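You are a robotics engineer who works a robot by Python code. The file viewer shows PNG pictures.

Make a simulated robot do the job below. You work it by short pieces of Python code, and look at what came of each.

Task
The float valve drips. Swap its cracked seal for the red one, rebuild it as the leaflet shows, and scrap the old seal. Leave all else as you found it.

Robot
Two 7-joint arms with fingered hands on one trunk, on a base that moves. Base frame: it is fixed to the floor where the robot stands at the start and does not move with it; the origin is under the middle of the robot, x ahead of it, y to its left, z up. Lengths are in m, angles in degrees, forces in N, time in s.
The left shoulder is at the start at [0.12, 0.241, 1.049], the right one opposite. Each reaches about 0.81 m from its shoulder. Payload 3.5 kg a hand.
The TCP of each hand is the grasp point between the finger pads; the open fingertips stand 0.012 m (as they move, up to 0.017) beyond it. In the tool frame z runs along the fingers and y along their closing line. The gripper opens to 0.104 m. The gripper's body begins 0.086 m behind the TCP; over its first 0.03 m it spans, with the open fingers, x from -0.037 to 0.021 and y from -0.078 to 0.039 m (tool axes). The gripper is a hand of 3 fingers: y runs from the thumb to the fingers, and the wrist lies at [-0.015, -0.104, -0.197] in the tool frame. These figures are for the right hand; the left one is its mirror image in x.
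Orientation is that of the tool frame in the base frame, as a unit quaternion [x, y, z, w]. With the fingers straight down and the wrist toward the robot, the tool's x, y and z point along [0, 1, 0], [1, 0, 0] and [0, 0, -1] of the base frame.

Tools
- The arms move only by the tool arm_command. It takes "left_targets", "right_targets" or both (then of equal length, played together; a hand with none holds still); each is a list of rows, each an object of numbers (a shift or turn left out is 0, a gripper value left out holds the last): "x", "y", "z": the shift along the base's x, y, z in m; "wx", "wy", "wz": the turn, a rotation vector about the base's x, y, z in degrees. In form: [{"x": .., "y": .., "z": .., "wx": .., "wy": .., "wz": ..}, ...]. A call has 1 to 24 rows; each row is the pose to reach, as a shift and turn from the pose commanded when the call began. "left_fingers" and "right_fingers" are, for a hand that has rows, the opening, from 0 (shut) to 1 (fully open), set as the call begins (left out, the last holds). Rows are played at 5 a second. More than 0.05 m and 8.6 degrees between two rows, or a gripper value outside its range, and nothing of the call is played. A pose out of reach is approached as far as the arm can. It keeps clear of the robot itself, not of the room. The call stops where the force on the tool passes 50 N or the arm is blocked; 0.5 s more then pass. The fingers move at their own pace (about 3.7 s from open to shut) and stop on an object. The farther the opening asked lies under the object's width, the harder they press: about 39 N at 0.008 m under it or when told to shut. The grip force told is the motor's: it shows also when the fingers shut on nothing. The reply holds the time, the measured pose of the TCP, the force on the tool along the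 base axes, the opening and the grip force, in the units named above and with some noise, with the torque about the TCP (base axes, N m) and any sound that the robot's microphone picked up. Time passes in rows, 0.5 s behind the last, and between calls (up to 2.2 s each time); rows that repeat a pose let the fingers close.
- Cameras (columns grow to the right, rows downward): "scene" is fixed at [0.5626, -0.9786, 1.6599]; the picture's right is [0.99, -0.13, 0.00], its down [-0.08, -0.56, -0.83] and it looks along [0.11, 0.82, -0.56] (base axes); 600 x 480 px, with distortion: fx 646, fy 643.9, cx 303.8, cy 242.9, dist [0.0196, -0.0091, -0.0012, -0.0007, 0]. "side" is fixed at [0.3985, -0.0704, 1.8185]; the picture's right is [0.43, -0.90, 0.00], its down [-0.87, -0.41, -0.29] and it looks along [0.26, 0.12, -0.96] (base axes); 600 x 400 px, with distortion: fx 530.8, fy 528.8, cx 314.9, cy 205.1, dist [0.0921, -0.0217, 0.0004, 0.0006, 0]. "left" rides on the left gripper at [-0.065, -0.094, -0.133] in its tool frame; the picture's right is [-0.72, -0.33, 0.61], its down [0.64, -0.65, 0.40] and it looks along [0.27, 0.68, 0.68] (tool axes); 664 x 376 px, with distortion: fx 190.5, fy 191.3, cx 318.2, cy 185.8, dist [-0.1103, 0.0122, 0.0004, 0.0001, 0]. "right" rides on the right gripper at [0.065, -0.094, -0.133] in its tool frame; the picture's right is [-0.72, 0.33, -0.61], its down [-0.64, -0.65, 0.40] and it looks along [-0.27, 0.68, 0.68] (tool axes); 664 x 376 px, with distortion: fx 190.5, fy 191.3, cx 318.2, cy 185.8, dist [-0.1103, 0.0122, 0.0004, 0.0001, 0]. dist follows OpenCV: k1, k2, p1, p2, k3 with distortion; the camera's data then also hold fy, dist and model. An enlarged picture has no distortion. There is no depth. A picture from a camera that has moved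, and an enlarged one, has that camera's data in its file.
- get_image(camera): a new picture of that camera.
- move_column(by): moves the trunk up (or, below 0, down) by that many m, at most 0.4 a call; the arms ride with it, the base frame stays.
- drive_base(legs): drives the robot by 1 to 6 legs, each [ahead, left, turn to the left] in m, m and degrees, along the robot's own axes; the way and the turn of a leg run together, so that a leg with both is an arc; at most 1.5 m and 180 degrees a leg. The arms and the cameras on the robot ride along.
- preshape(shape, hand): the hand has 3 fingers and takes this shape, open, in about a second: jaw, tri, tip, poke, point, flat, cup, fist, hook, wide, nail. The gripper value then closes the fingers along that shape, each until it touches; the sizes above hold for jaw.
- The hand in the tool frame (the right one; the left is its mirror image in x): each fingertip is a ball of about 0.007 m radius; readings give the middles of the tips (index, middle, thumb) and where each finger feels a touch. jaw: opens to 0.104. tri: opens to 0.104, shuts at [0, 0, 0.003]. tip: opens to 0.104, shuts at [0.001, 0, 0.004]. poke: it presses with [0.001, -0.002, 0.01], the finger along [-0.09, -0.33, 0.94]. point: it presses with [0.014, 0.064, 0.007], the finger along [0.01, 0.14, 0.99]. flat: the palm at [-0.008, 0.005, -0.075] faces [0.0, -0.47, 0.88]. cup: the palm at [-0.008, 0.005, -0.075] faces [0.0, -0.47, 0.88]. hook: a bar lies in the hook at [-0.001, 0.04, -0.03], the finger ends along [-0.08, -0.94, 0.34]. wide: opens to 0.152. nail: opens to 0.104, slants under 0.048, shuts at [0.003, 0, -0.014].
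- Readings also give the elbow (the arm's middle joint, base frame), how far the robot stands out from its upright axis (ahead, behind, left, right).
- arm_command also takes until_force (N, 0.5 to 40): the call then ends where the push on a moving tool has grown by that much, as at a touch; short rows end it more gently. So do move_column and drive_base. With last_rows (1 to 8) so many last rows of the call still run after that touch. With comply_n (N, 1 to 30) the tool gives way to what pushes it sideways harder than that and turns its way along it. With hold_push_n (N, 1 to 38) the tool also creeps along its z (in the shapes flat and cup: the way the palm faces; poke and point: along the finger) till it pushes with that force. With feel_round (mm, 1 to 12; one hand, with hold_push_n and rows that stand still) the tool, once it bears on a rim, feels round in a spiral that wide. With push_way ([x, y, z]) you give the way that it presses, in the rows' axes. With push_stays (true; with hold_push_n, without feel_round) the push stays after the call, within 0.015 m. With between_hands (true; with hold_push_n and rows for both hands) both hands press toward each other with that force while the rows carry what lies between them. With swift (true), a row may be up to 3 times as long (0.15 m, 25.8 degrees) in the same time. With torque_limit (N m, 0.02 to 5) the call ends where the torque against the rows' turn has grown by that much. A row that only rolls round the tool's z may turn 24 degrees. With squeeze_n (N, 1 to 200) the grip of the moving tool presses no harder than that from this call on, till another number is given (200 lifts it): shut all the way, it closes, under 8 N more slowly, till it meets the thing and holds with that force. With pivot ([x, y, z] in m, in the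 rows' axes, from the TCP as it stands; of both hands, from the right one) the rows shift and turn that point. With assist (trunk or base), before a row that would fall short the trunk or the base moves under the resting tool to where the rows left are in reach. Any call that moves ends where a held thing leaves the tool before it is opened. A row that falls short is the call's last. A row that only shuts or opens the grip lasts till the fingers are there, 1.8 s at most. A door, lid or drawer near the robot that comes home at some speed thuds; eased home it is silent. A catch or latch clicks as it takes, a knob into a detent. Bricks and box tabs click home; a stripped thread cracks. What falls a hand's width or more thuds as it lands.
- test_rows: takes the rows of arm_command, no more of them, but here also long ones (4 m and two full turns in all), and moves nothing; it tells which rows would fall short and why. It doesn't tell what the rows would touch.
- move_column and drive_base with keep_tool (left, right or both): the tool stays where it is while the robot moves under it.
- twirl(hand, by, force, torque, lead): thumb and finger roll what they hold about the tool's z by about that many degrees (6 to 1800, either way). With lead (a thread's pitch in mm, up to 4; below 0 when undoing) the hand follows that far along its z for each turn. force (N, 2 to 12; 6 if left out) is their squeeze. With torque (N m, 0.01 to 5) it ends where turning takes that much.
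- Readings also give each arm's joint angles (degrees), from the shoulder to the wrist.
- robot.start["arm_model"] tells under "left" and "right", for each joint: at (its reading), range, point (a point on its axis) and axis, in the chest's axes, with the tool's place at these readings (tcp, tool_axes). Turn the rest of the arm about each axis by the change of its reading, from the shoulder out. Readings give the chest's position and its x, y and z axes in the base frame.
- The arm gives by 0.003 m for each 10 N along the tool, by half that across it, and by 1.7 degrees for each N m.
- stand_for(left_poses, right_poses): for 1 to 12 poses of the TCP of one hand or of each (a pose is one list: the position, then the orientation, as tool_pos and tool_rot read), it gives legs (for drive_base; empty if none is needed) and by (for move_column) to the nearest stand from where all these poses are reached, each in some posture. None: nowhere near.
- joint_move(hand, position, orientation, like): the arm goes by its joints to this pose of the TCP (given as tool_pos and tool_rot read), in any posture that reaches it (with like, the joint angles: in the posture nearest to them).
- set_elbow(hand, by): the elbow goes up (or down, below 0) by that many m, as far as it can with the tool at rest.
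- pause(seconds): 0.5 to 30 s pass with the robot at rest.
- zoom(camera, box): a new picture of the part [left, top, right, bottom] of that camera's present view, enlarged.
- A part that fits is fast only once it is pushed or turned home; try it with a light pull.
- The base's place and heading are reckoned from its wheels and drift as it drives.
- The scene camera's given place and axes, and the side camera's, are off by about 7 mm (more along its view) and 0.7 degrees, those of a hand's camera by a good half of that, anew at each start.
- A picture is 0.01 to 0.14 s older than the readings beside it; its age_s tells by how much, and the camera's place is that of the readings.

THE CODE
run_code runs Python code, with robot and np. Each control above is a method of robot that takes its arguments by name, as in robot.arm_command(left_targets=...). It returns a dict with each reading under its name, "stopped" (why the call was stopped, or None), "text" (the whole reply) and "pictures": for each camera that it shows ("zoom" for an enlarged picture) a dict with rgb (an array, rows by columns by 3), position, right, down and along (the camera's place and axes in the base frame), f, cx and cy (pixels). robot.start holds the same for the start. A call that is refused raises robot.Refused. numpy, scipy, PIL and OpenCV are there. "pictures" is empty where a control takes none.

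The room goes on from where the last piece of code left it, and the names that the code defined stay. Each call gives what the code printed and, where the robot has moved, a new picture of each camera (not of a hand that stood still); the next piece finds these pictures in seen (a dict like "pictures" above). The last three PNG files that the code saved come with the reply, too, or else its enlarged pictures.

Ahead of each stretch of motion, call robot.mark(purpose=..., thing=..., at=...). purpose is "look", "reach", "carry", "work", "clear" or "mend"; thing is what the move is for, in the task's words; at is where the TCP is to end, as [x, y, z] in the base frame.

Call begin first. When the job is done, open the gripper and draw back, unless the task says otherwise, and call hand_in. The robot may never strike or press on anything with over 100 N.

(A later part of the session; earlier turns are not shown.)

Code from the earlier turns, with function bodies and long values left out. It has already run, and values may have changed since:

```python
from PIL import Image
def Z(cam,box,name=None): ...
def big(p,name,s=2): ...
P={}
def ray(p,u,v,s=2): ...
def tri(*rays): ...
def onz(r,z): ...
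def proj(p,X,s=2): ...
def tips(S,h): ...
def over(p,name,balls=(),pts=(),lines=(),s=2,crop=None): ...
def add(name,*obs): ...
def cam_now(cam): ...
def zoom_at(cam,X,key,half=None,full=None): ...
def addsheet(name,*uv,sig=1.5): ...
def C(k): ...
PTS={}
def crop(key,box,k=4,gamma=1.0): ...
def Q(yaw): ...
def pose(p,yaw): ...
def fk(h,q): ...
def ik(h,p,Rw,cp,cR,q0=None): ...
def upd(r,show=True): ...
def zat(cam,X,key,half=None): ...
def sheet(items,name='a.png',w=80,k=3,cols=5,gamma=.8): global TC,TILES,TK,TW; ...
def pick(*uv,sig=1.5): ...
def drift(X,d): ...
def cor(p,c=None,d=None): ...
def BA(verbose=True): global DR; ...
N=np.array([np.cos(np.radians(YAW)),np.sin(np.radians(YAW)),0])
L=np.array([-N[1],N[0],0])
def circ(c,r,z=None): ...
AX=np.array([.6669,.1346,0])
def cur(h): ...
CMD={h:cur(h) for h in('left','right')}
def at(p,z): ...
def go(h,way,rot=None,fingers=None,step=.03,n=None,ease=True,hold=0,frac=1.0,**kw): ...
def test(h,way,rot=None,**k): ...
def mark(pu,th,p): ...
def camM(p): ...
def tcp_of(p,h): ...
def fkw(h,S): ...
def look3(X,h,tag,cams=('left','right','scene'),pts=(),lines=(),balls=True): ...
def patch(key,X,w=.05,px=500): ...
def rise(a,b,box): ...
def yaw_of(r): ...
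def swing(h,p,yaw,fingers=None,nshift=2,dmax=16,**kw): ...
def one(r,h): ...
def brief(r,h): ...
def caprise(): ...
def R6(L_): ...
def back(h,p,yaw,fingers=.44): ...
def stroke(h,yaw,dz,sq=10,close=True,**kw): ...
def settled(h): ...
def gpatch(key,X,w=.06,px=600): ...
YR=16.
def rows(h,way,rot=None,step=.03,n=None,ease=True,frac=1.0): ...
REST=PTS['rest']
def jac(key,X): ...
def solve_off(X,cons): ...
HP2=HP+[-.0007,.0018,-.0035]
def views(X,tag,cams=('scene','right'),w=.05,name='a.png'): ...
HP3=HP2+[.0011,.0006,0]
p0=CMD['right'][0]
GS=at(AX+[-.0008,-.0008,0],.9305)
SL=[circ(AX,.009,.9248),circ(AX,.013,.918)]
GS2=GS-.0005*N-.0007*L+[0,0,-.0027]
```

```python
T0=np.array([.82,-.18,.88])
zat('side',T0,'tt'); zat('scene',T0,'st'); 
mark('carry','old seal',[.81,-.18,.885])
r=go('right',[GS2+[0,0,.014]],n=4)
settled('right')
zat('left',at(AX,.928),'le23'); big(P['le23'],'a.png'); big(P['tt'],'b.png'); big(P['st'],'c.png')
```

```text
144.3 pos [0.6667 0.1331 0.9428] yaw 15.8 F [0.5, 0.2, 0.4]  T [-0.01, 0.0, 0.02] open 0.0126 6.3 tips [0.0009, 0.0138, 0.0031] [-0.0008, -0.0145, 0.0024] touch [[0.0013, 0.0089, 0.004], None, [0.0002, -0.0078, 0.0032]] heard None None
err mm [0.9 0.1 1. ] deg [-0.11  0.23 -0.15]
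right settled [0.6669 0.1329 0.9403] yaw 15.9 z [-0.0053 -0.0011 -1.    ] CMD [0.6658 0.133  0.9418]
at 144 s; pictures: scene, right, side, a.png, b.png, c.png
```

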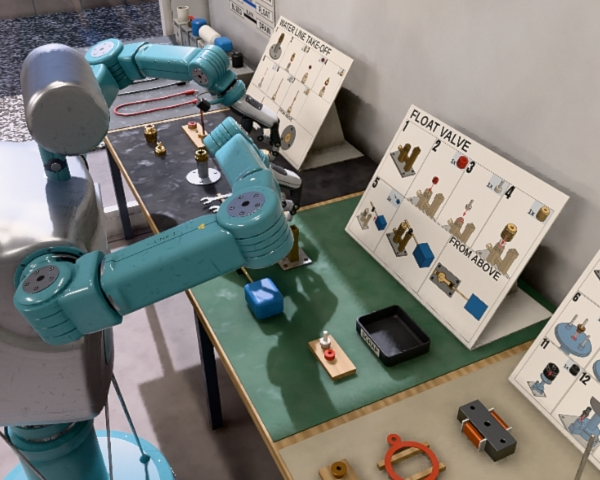

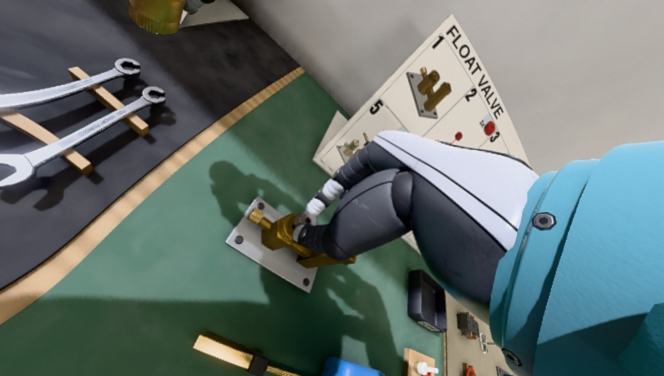

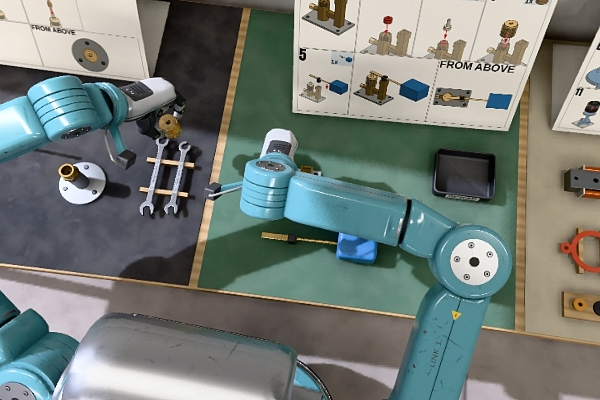

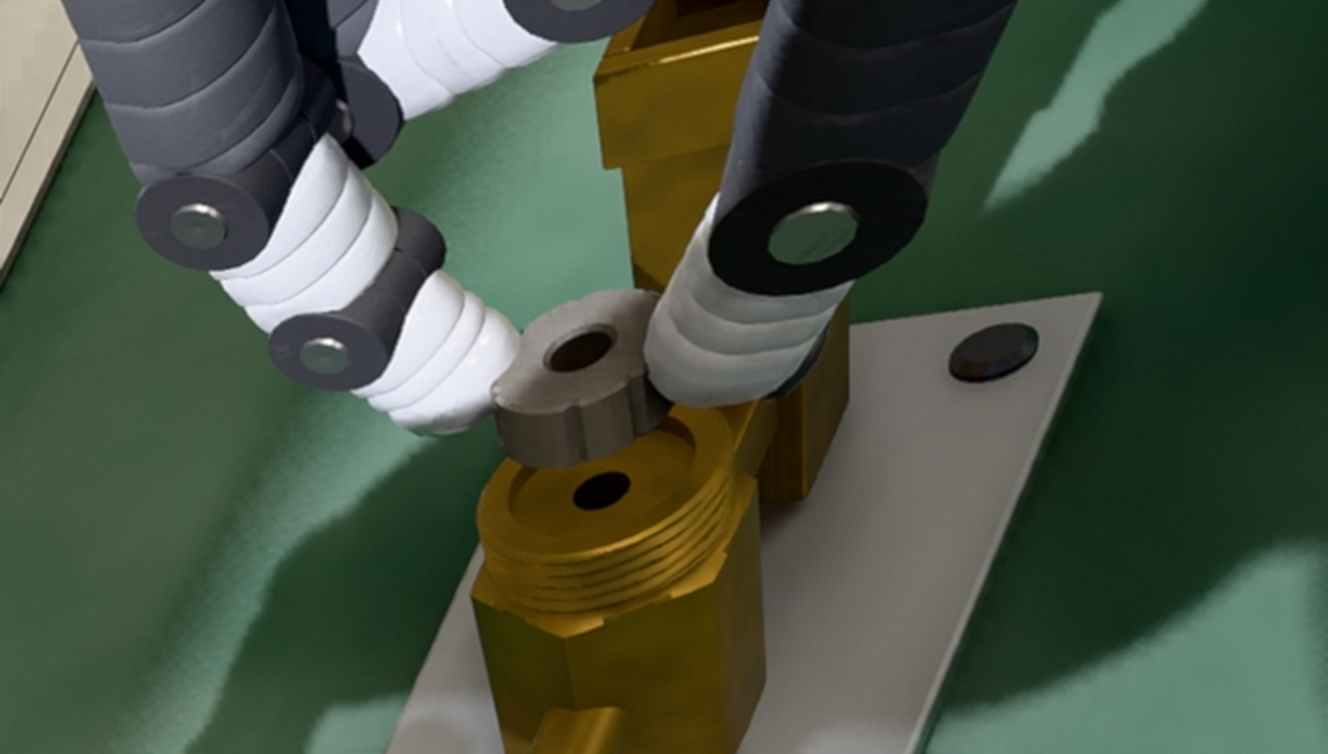

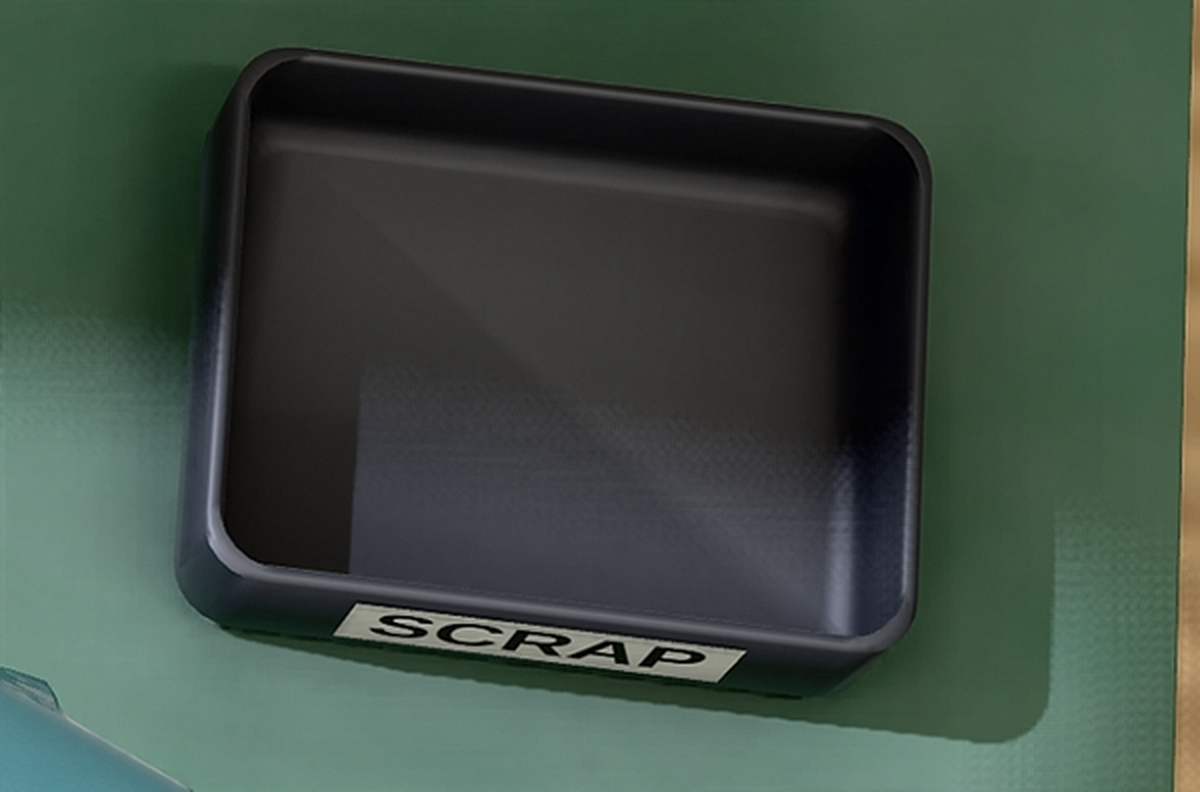

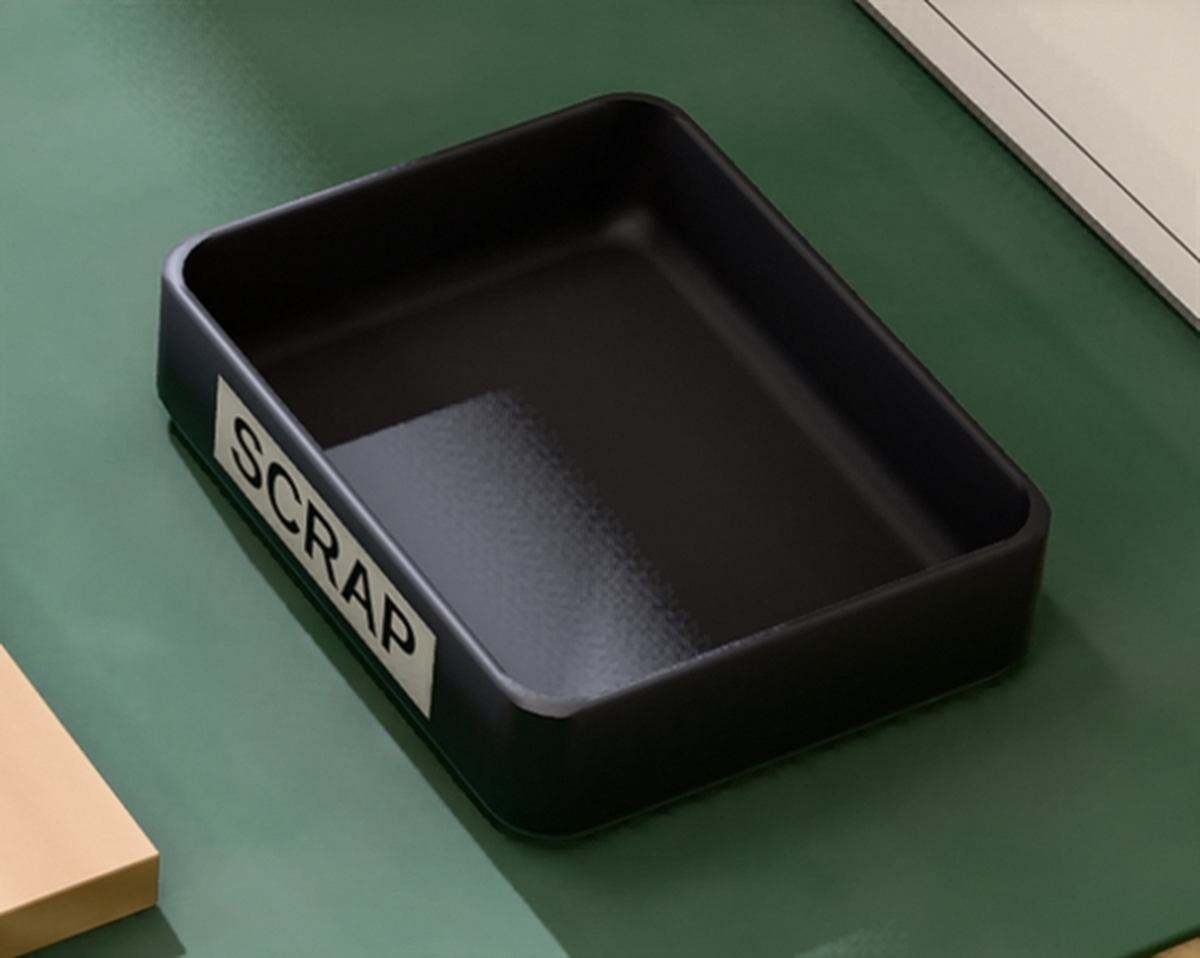

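```python
print(tri(ray(C('tt'),356,603),ray(C('st'),219,376)),tri(ray(C('tt'),748,651),ray(C('st'),436,637)))
cs=[onz(ray(C('tt'),u,v),.892) for u,v in ((243,48),(928,126),(908,648),(210,565))]; print(cs)
TR=np.mean(cs,0); print(TR, (PTS['leafR']-TR)@N)
TP=at(TR-.002*N,.8815)
way=[at(GS2,.962),at(GS2-.025*L+.004*N,.985),at(GS2-.1*L+.02*N,.985),at(TP+.03*L,.94),at(TP,.905),TP]
test('right',way)
assert abs(TR[0]-.82)<.02 and abs(TR[1]+.18)<.02
mark('carry','old seal',TP)
r=go('right',way,n=17)
zat('scene',T0,'st2'); big(P['st2'],'a.png')
```

```text
(array([ 0.7696, -0.1559,  0.8854]), [0.0, 0.0]) (array([ 0.7879, -0.2134,  0.8858]), [0.0, 0.0])
[array([ 0.8454, -0.1059,  0.892 ]), array([ 0.8788, -0.2081,  0.892 ]), array([ 0.7962, -0.2344,  0.892 ]), array([ 0.7632, -0.1327,  0.892 ])]
[ 0.8209 -0.1703  0.892 ] 0.10613982995449245
every row is in reach
right fingertips at the last pose, as now bent (base frame): [[0.833, -0.166, 0.877], [0.819, -0.179, 0.94], [0.806, -0.175, 0.878]]
148.2 pos [ 0.8201 -0.17    0.8816] yaw 15.8 F [-0.2, -1.1, 0.5]  T [-0.01, 0.01, 0.01] open 0.0116 5.7 tips [0.0009, 0.0138, 0.0031] [0.0013, -0.0124, 0.0034] touch [[0.0011, 0.0099, 0.0039], None, [0.001, -0.0081, 0.0027]] heard None None
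err mm [1.1 0.9 0.1] deg [-0.14 -0.18 -0.15]
at 148 s; pictures: scene, right, side, a.png
```

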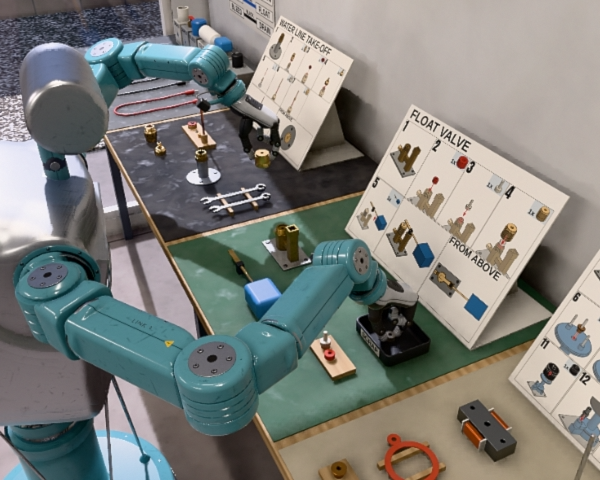

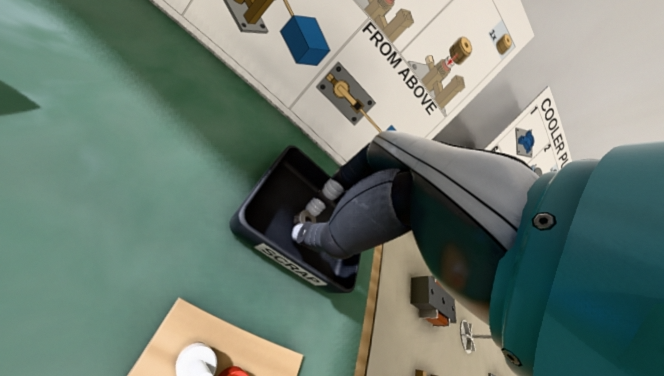

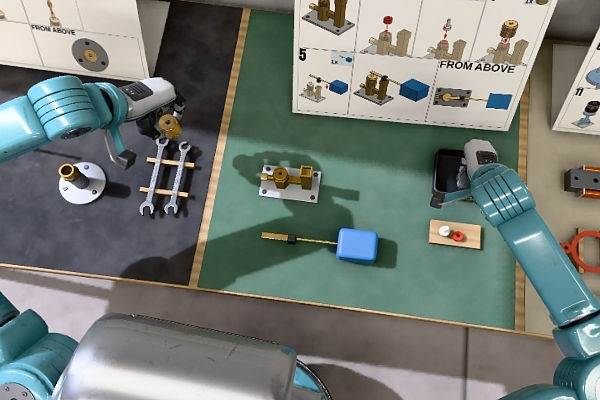

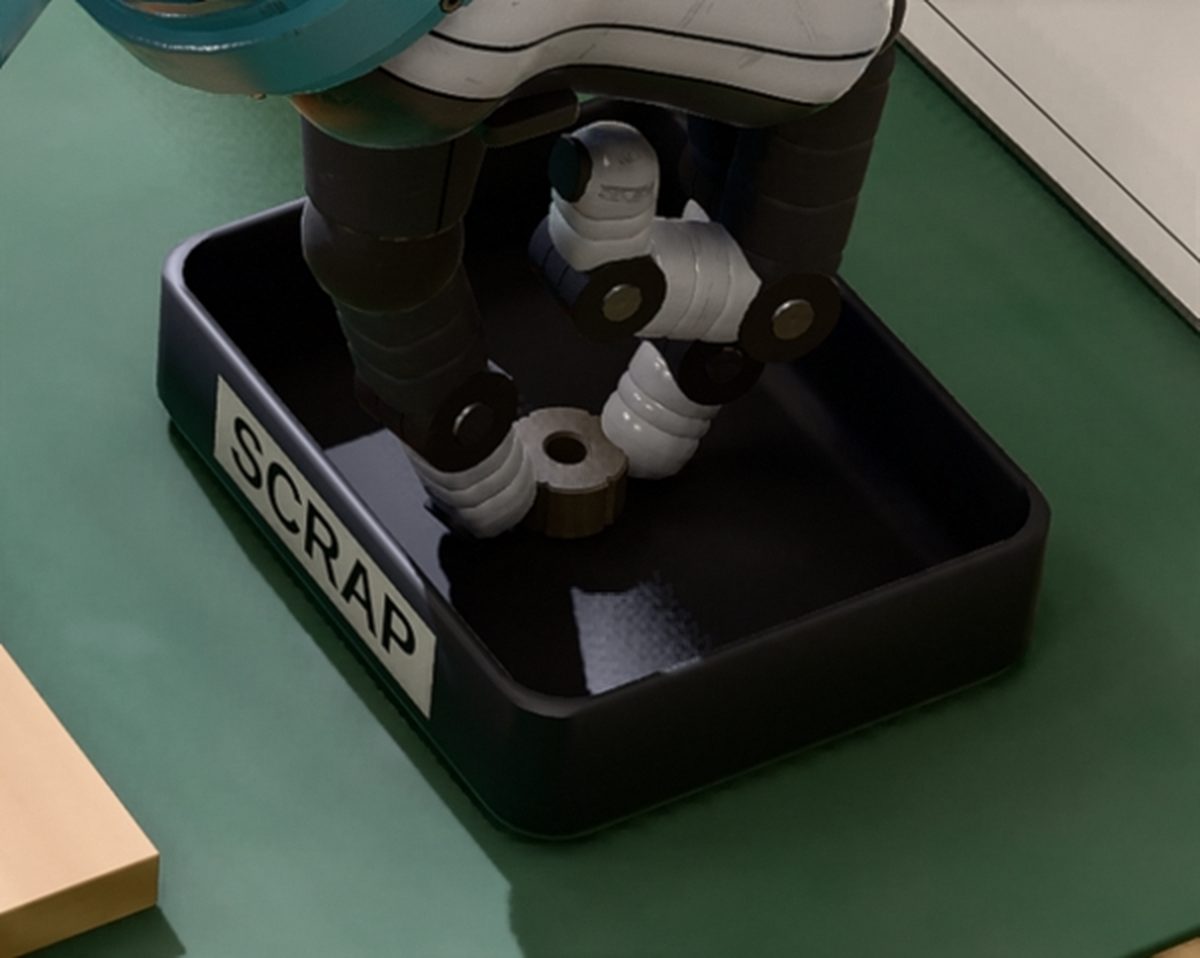

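```python
TP2=TP+[0,0,-.0015]
mark('clear','old seal',at(TP,.92))
r=go('right',[TP2],n=1,hold=2,fingers=.25)
SE=PTS['seal']; GR=at(SE+[-.0012,-.0006,0],.8845); YS=10.
mark('reach','red seal',GR)
r=go('right',[at(TP,.912),at(TP-.03*N-.01*L,.93),at(GR+.02*N,.925),at(GR,.903),GR],Q(YS),n=12,frac=.8)
settled('right')
look3(at(SE,.885),'right','24',cams=('scene','right'),lines=[circ(SE,.0085)])
```

```text
149.4 pos [ 0.8185 -0.1715  0.8792] yaw 15.8 F [0.0, 0.1, 1.0] [-0.17, 0.24, 1.05] T [-0.02, 0.03, 0.0] open 0.0327 0.1 tips [0.0001, 0.0237, 0.0028] [-0.0007, -0.0228, 0.0028] touch [None, None, [0.0, -0.0387, -0.0121]] heard None None
err mm [-0.5 -0.6 -0.8] deg [-0.14 -0.18 -0.22]
152.4 pos [ 0.7045 -0.2031  0.8863] yaw 10.3 F [-0.6, 0.4, 1.7]  T [-0.03, -0.01, 0.04] open 0.0237 0.0 tips [0.0007, 0.0209, 0.0044] [0.0006, -0.0204, 0.0032] touch [[0.0032, 0.0224, 0.0133], None, None] heard None None
err mm [-0.1  0.2  1.8] deg [ 0.01 -0.16  0.3 ]
right settled [ 0.7059 -0.2029  0.8839] yaw 10.2 z [ 0.0023  0.003  -1.    ] CMD [ 0.7046 -0.2033  0.8845]
at 152 s; pictures: scene, right, side, a.png, b.png
```

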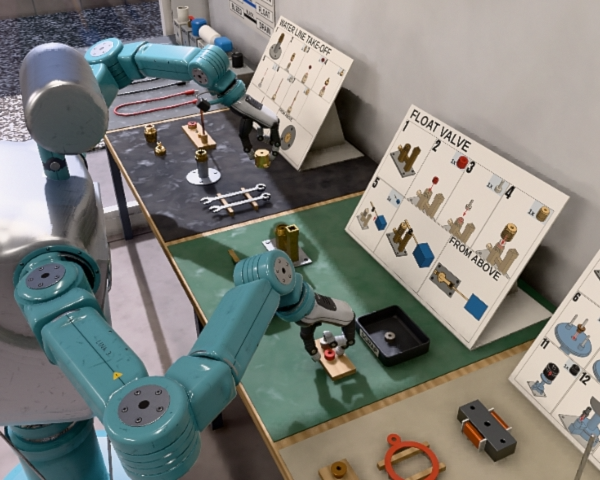

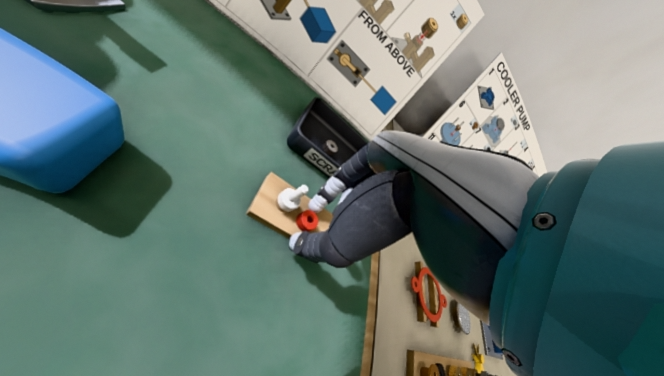

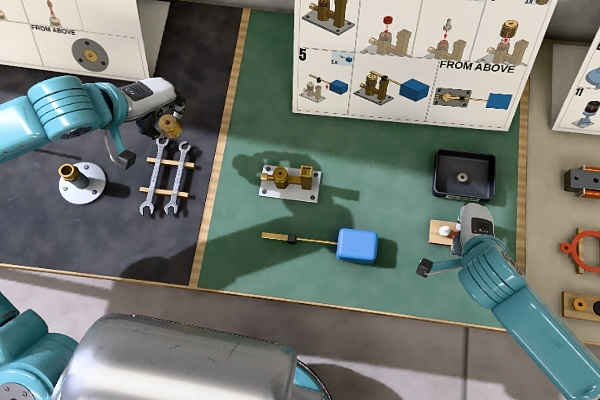

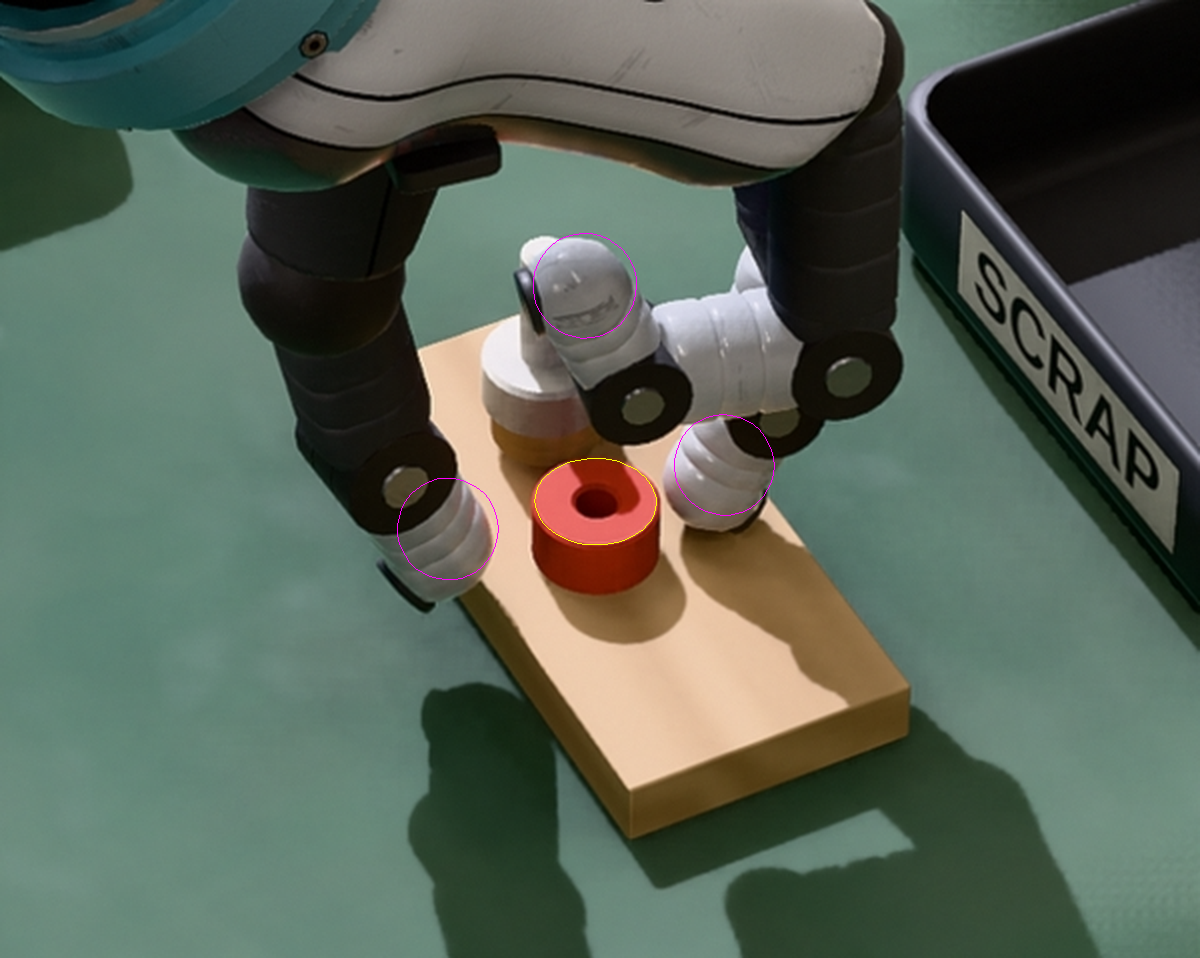

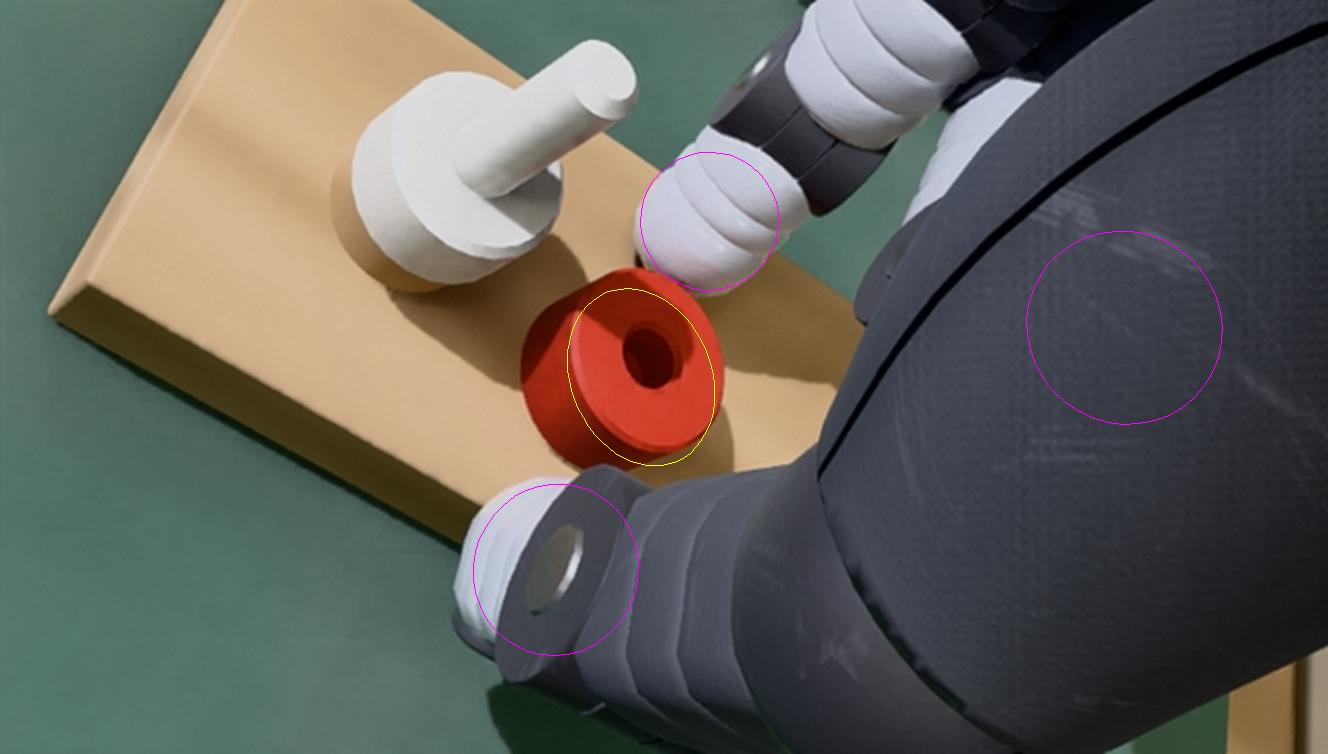

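```python
GR2=GR+[.002,.0002,0]
r=go('right',[GR2],n=1,hold=7,fingers=0,squeeze_n=6)
views(at(SE,.885),'25',w=.06)
```

```text
154.2 pos [ 0.7072 -0.2026  0.8857] yaw 10.3 F [0.8, 0.5, 1.9] [0.78, 0.08, 2.6] T [0.02, -0.05, 0.0] open 0.0092 5.9 tips [0.0015, 0.0121, 0.0039] [0.0003, -0.015, 0.0029] touch [[0.0013, 0.01, 0.0073], None, [0.001, -0.0087, 0.0035]] heard None None
err mm [0.6 0.5 1.2] deg [ 0.18 -0.15  0.3 ]
at 154 s; pictures: scene, right, side, a.png
```

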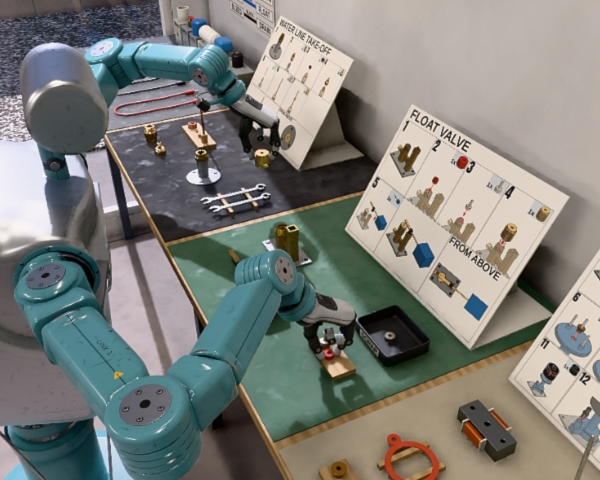

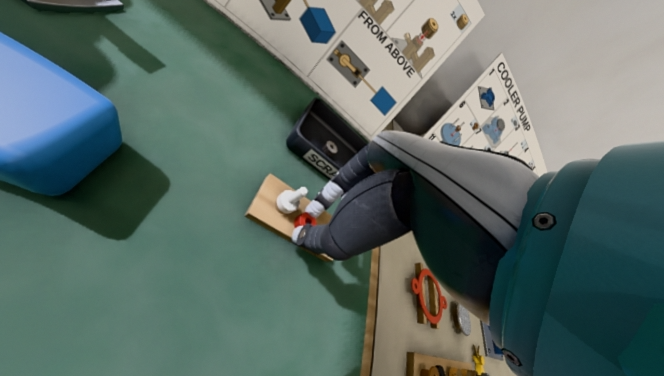

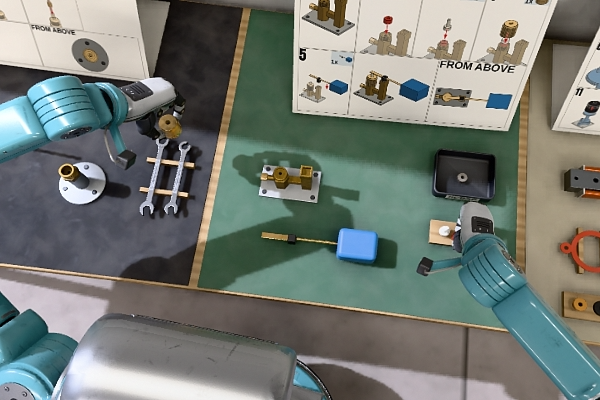

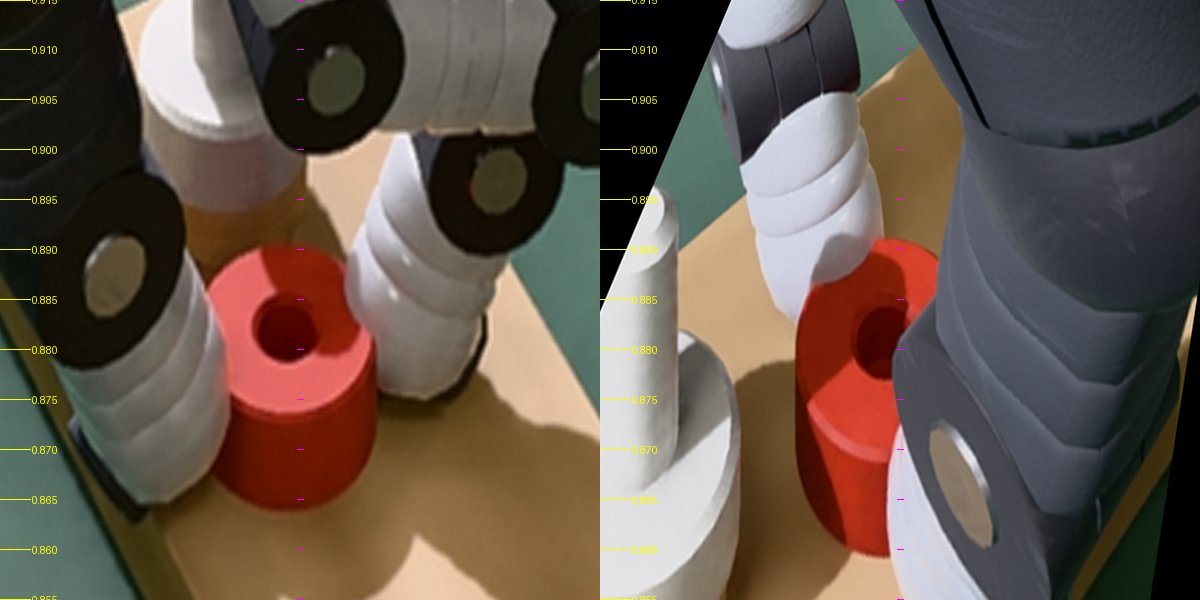

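```python
HS=at(AX+[0,-.0013,0],.9335)
mark('carry','red seal',at(HS,.928))
r=go('right',[at(GR2,.91),at(GR2+.003*L,.935),at(GR2+.06*L,.975),at(HS-.07*L,.988),at(HS-.005*L,.972),at(HS,.952),HS],Q(YR),n=19,frac=.8)
settled('right')
views(at(AX,.928),'26',cams=('left','right'),w=.05)
```

```text
158.5 pos [0.6684 0.1333 0.9339] yaw 16.0 F [0.0, 0.0, 0.7]  T [0.08, -0.01, 0.01] open 0.0091 6.3 tips [0.0003, 0.0134, 0.0039] [0.0003, -0.015, 0.0029] touch [[0.0004, 0.0079, 0.0055], None, [0.001, -0.0095, 0.0026]] heard None None
err mm [1.5 0.  0.4] deg [ 0.18 -0.14  0.01]
right settled [0.6671 0.133  0.9324] yaw 16.0 z [ 0.0008  0.0049 -1.    ] CMD [0.6669 0.1333 0.9335]
at 159 s; pictures: scene, right, side, a.png
```

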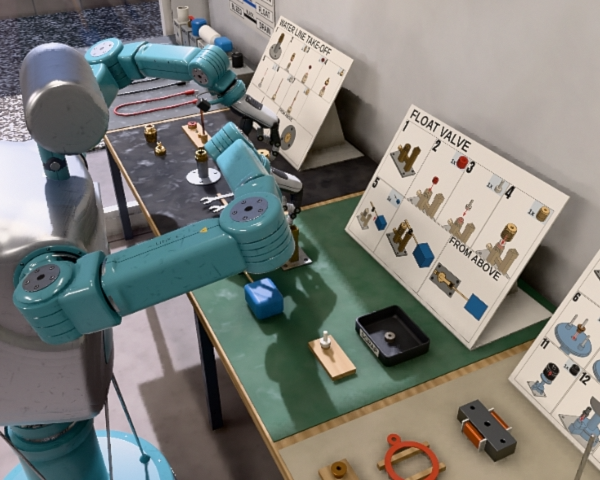

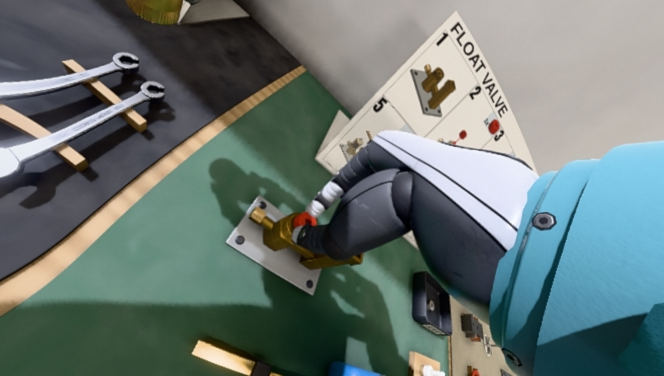

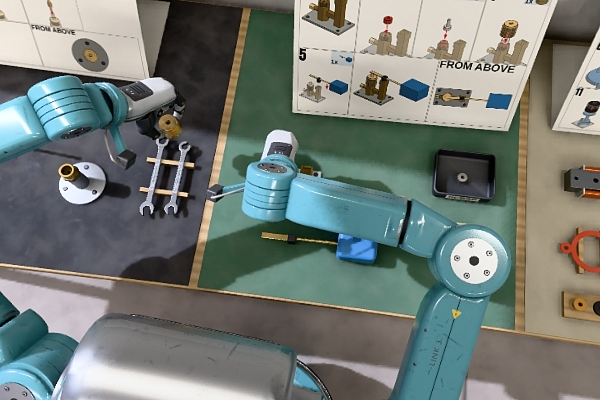

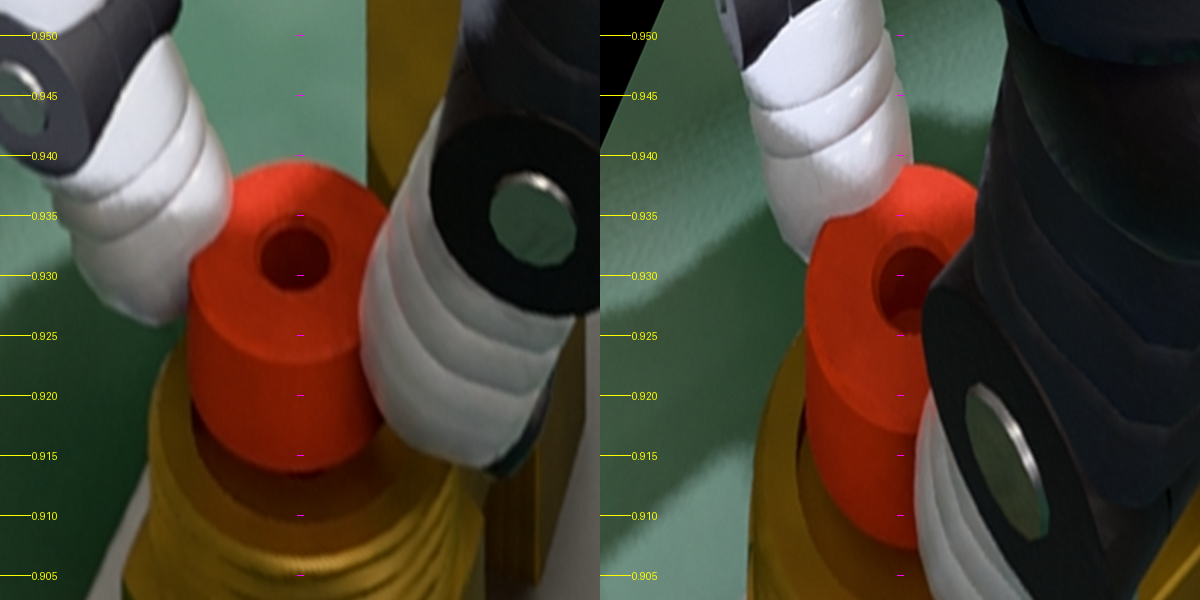

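```python
HS2=HS-.0013*N+.0012*L
rw=R6([np.r_[HS2-HS+[0,0,-dz],0,0,0] for dz in (.0002,.0006,.0015,.003,.0045,.0058)])
r=upd(robot.arm_command(right_targets=rw,until_force=3),False); brief(r,'right')
CMD['right']=(at(HS2,cur('right')[0][2]-.0005 if r['stopped'] else HS[2]-.0058),CMD['right'][1])
settled('right')
views(at(AX,.92),'27',cams=('left','right'),w=.05)
```

```text
160.1 pos [0.6658 0.1341 0.9291] yaw 16.0 F [-0.3, -1.2, 1.6]  T [-0.01, 0.0, 0.02] open 0.0088 6.0 tips [0.0, 0.0131, 0.0048] [0.0003, -0.015, 0.0029] touch [[0.0003, 0.0079, 0.0046], None, [0.002, -0.0088, 0.0029]] heard None None
right settled [0.6667 0.1338 0.9286] yaw 16.1 z [ 0.002   0.0042 -1.    ] CMD [0.6653 0.134  0.9277]
at 160 s; pictures: scene, right, side, a.png
```

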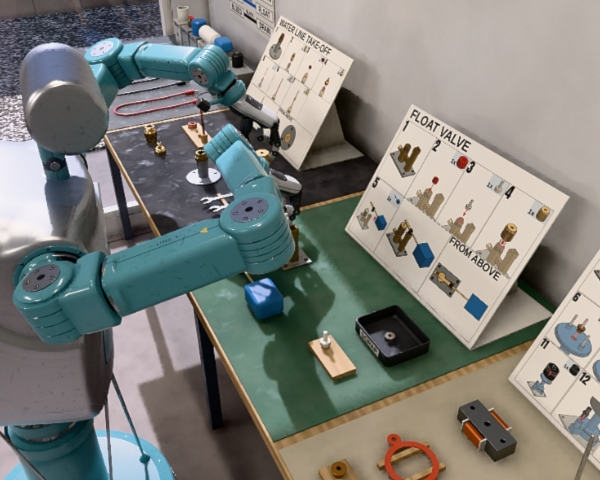

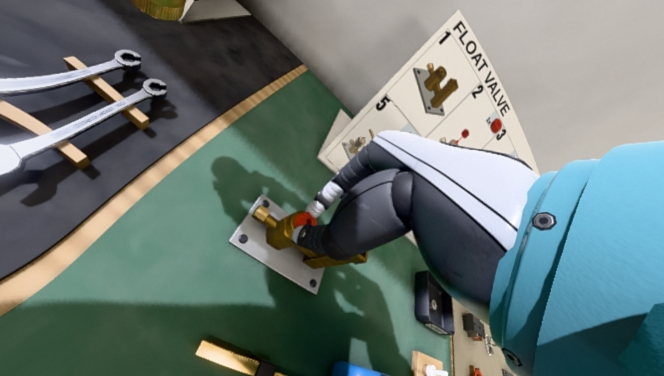

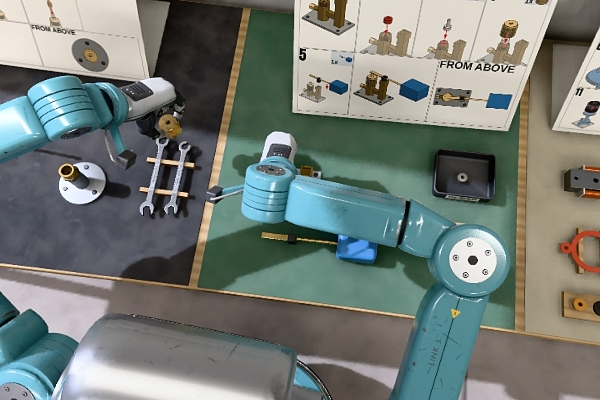

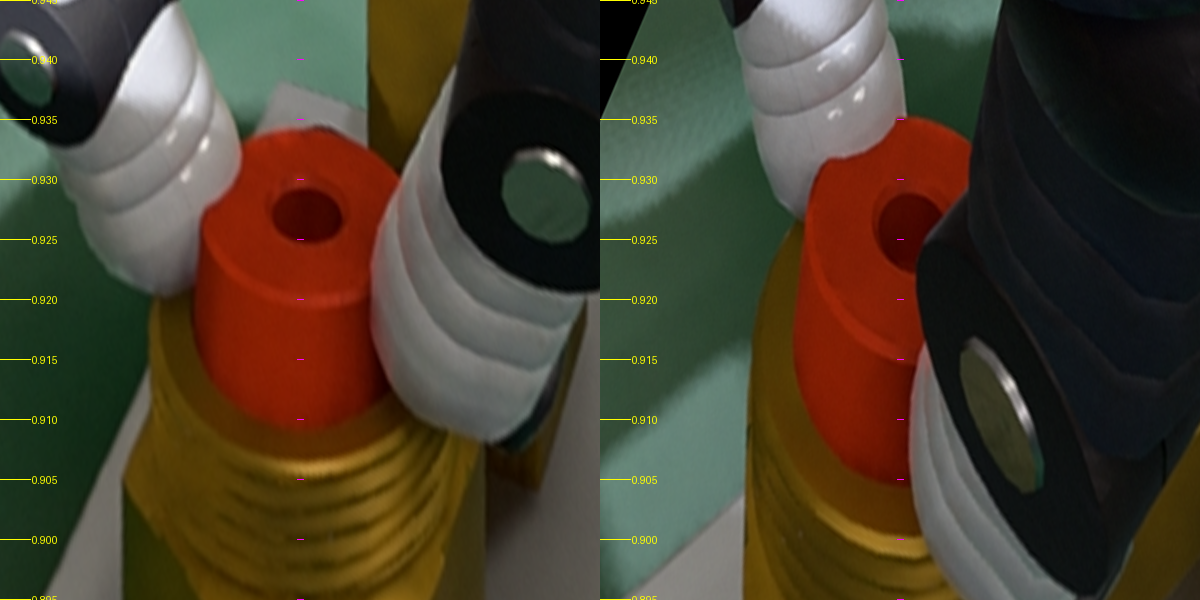

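```python
p0=CMD['right'][0]
r=go('right',[p0-.0014*L+[0,0,.0003],p0-.0014*L+[0,0,-.0004]],n=3,ease=False)
settled('right')
views(at(AX,.92),'28',cams=('left','right'),w=.05)
```

```text
160.9 pos [0.6667 0.1335 0.9285] yaw 16.0 F [0.6, 0.3, 1.6]  T [0.01, -0.04, 0.01] open 0.009 6.3 tips [0.0, 0.0131, 0.0048] [0.0003, -0.015, 0.0029] touch [[-0.0007, 0.0089, 0.0051], None, [0.0015, -0.0088, 0.0032]] heard None None
err mm [1.  0.8 1.2] deg [ 0.18 -0.14  0.01]
right settled [0.6656 0.1323 0.928 ] yaw 16.1 z [ 0.004   0.0046 -1.    ] CMD [0.6657 0.1327 0.9273]
at 161 s; pictures: scene, side, a.png
```

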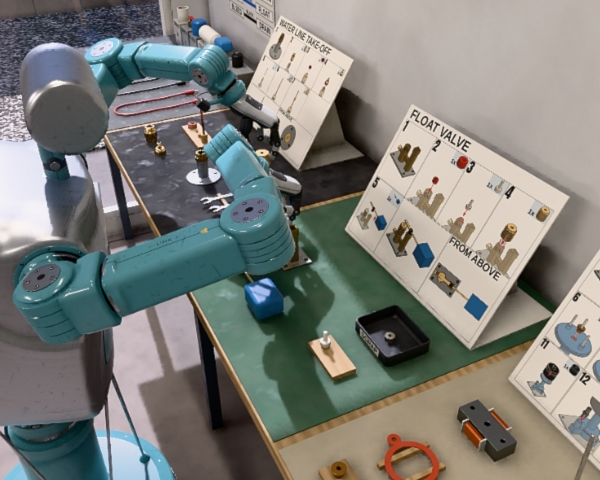

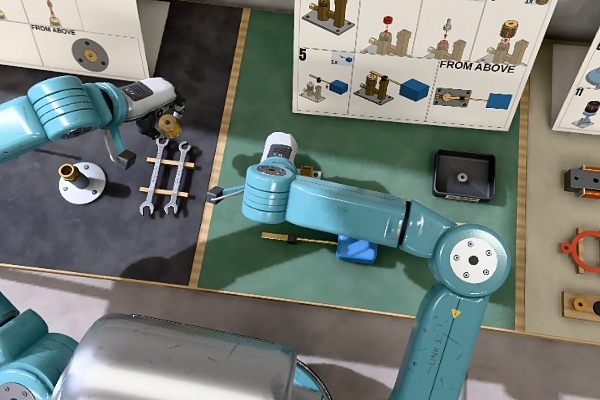

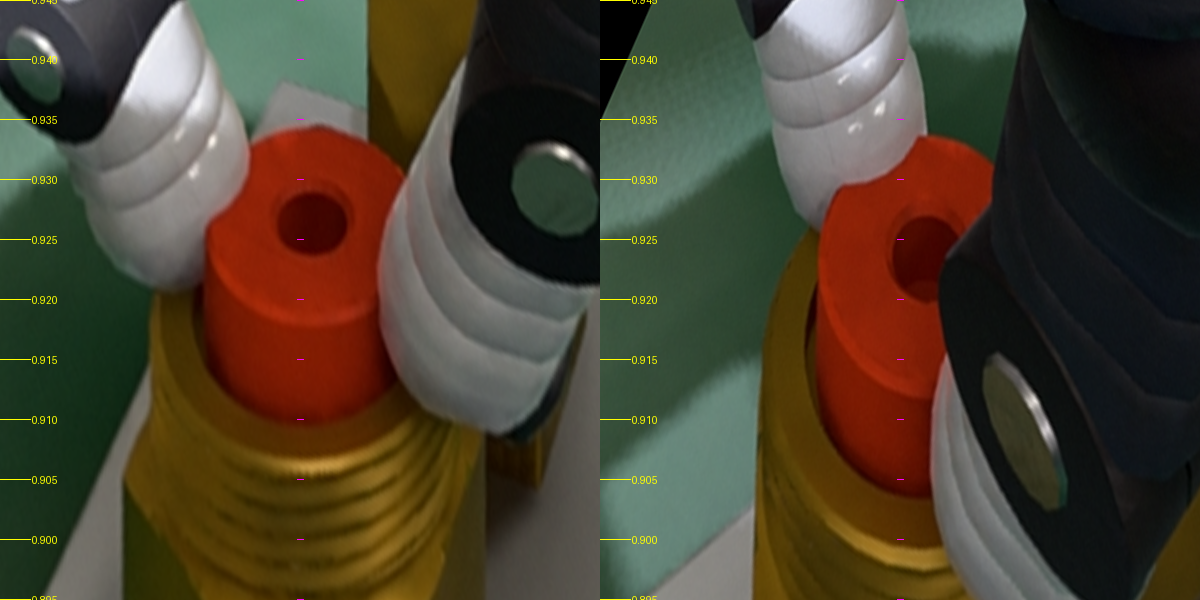

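```python
p0=CMD['right'][0]
mark('clear','red seal',at(p0,.97))
r=go('right',[p0],n=1,fingers=.25)
zat('left',at(AX,.92),'le29')
Image.fromarray(np.hstack([gpatch('le17',at(AX,.92),.05),gpatch('le29',at(AX,.92),.05)])).save('b.png')
zat('scene',at(REST,.89),'sc29'); zat('side',at(REST,.89),'si29')
X=at(REST,.9069)
sheet([('sc29',X),('si29',X),('sc29','brdFL'),('si29','brdFL')],w=100,k=3,cols=4,gamma=1.5)
```

```text
162.2 pos [0.6664 0.1324 0.9269] yaw 16.0 F [1.0, 0.2, -0.9] [0.04, -0.05, 0.58] T [-0.02, -0.02, 0.0] open 0.0238 0.1 tips [0.0001, 0.0206, 0.0042] [-0.001, -0.0224, 0.0031] touch None heard None None
err mm [ 0.7 -0.3 -0.4] deg [ 0.18 -0.14  0.01]
at 162 s; pictures: scene, right, side, b.png, a.png
```

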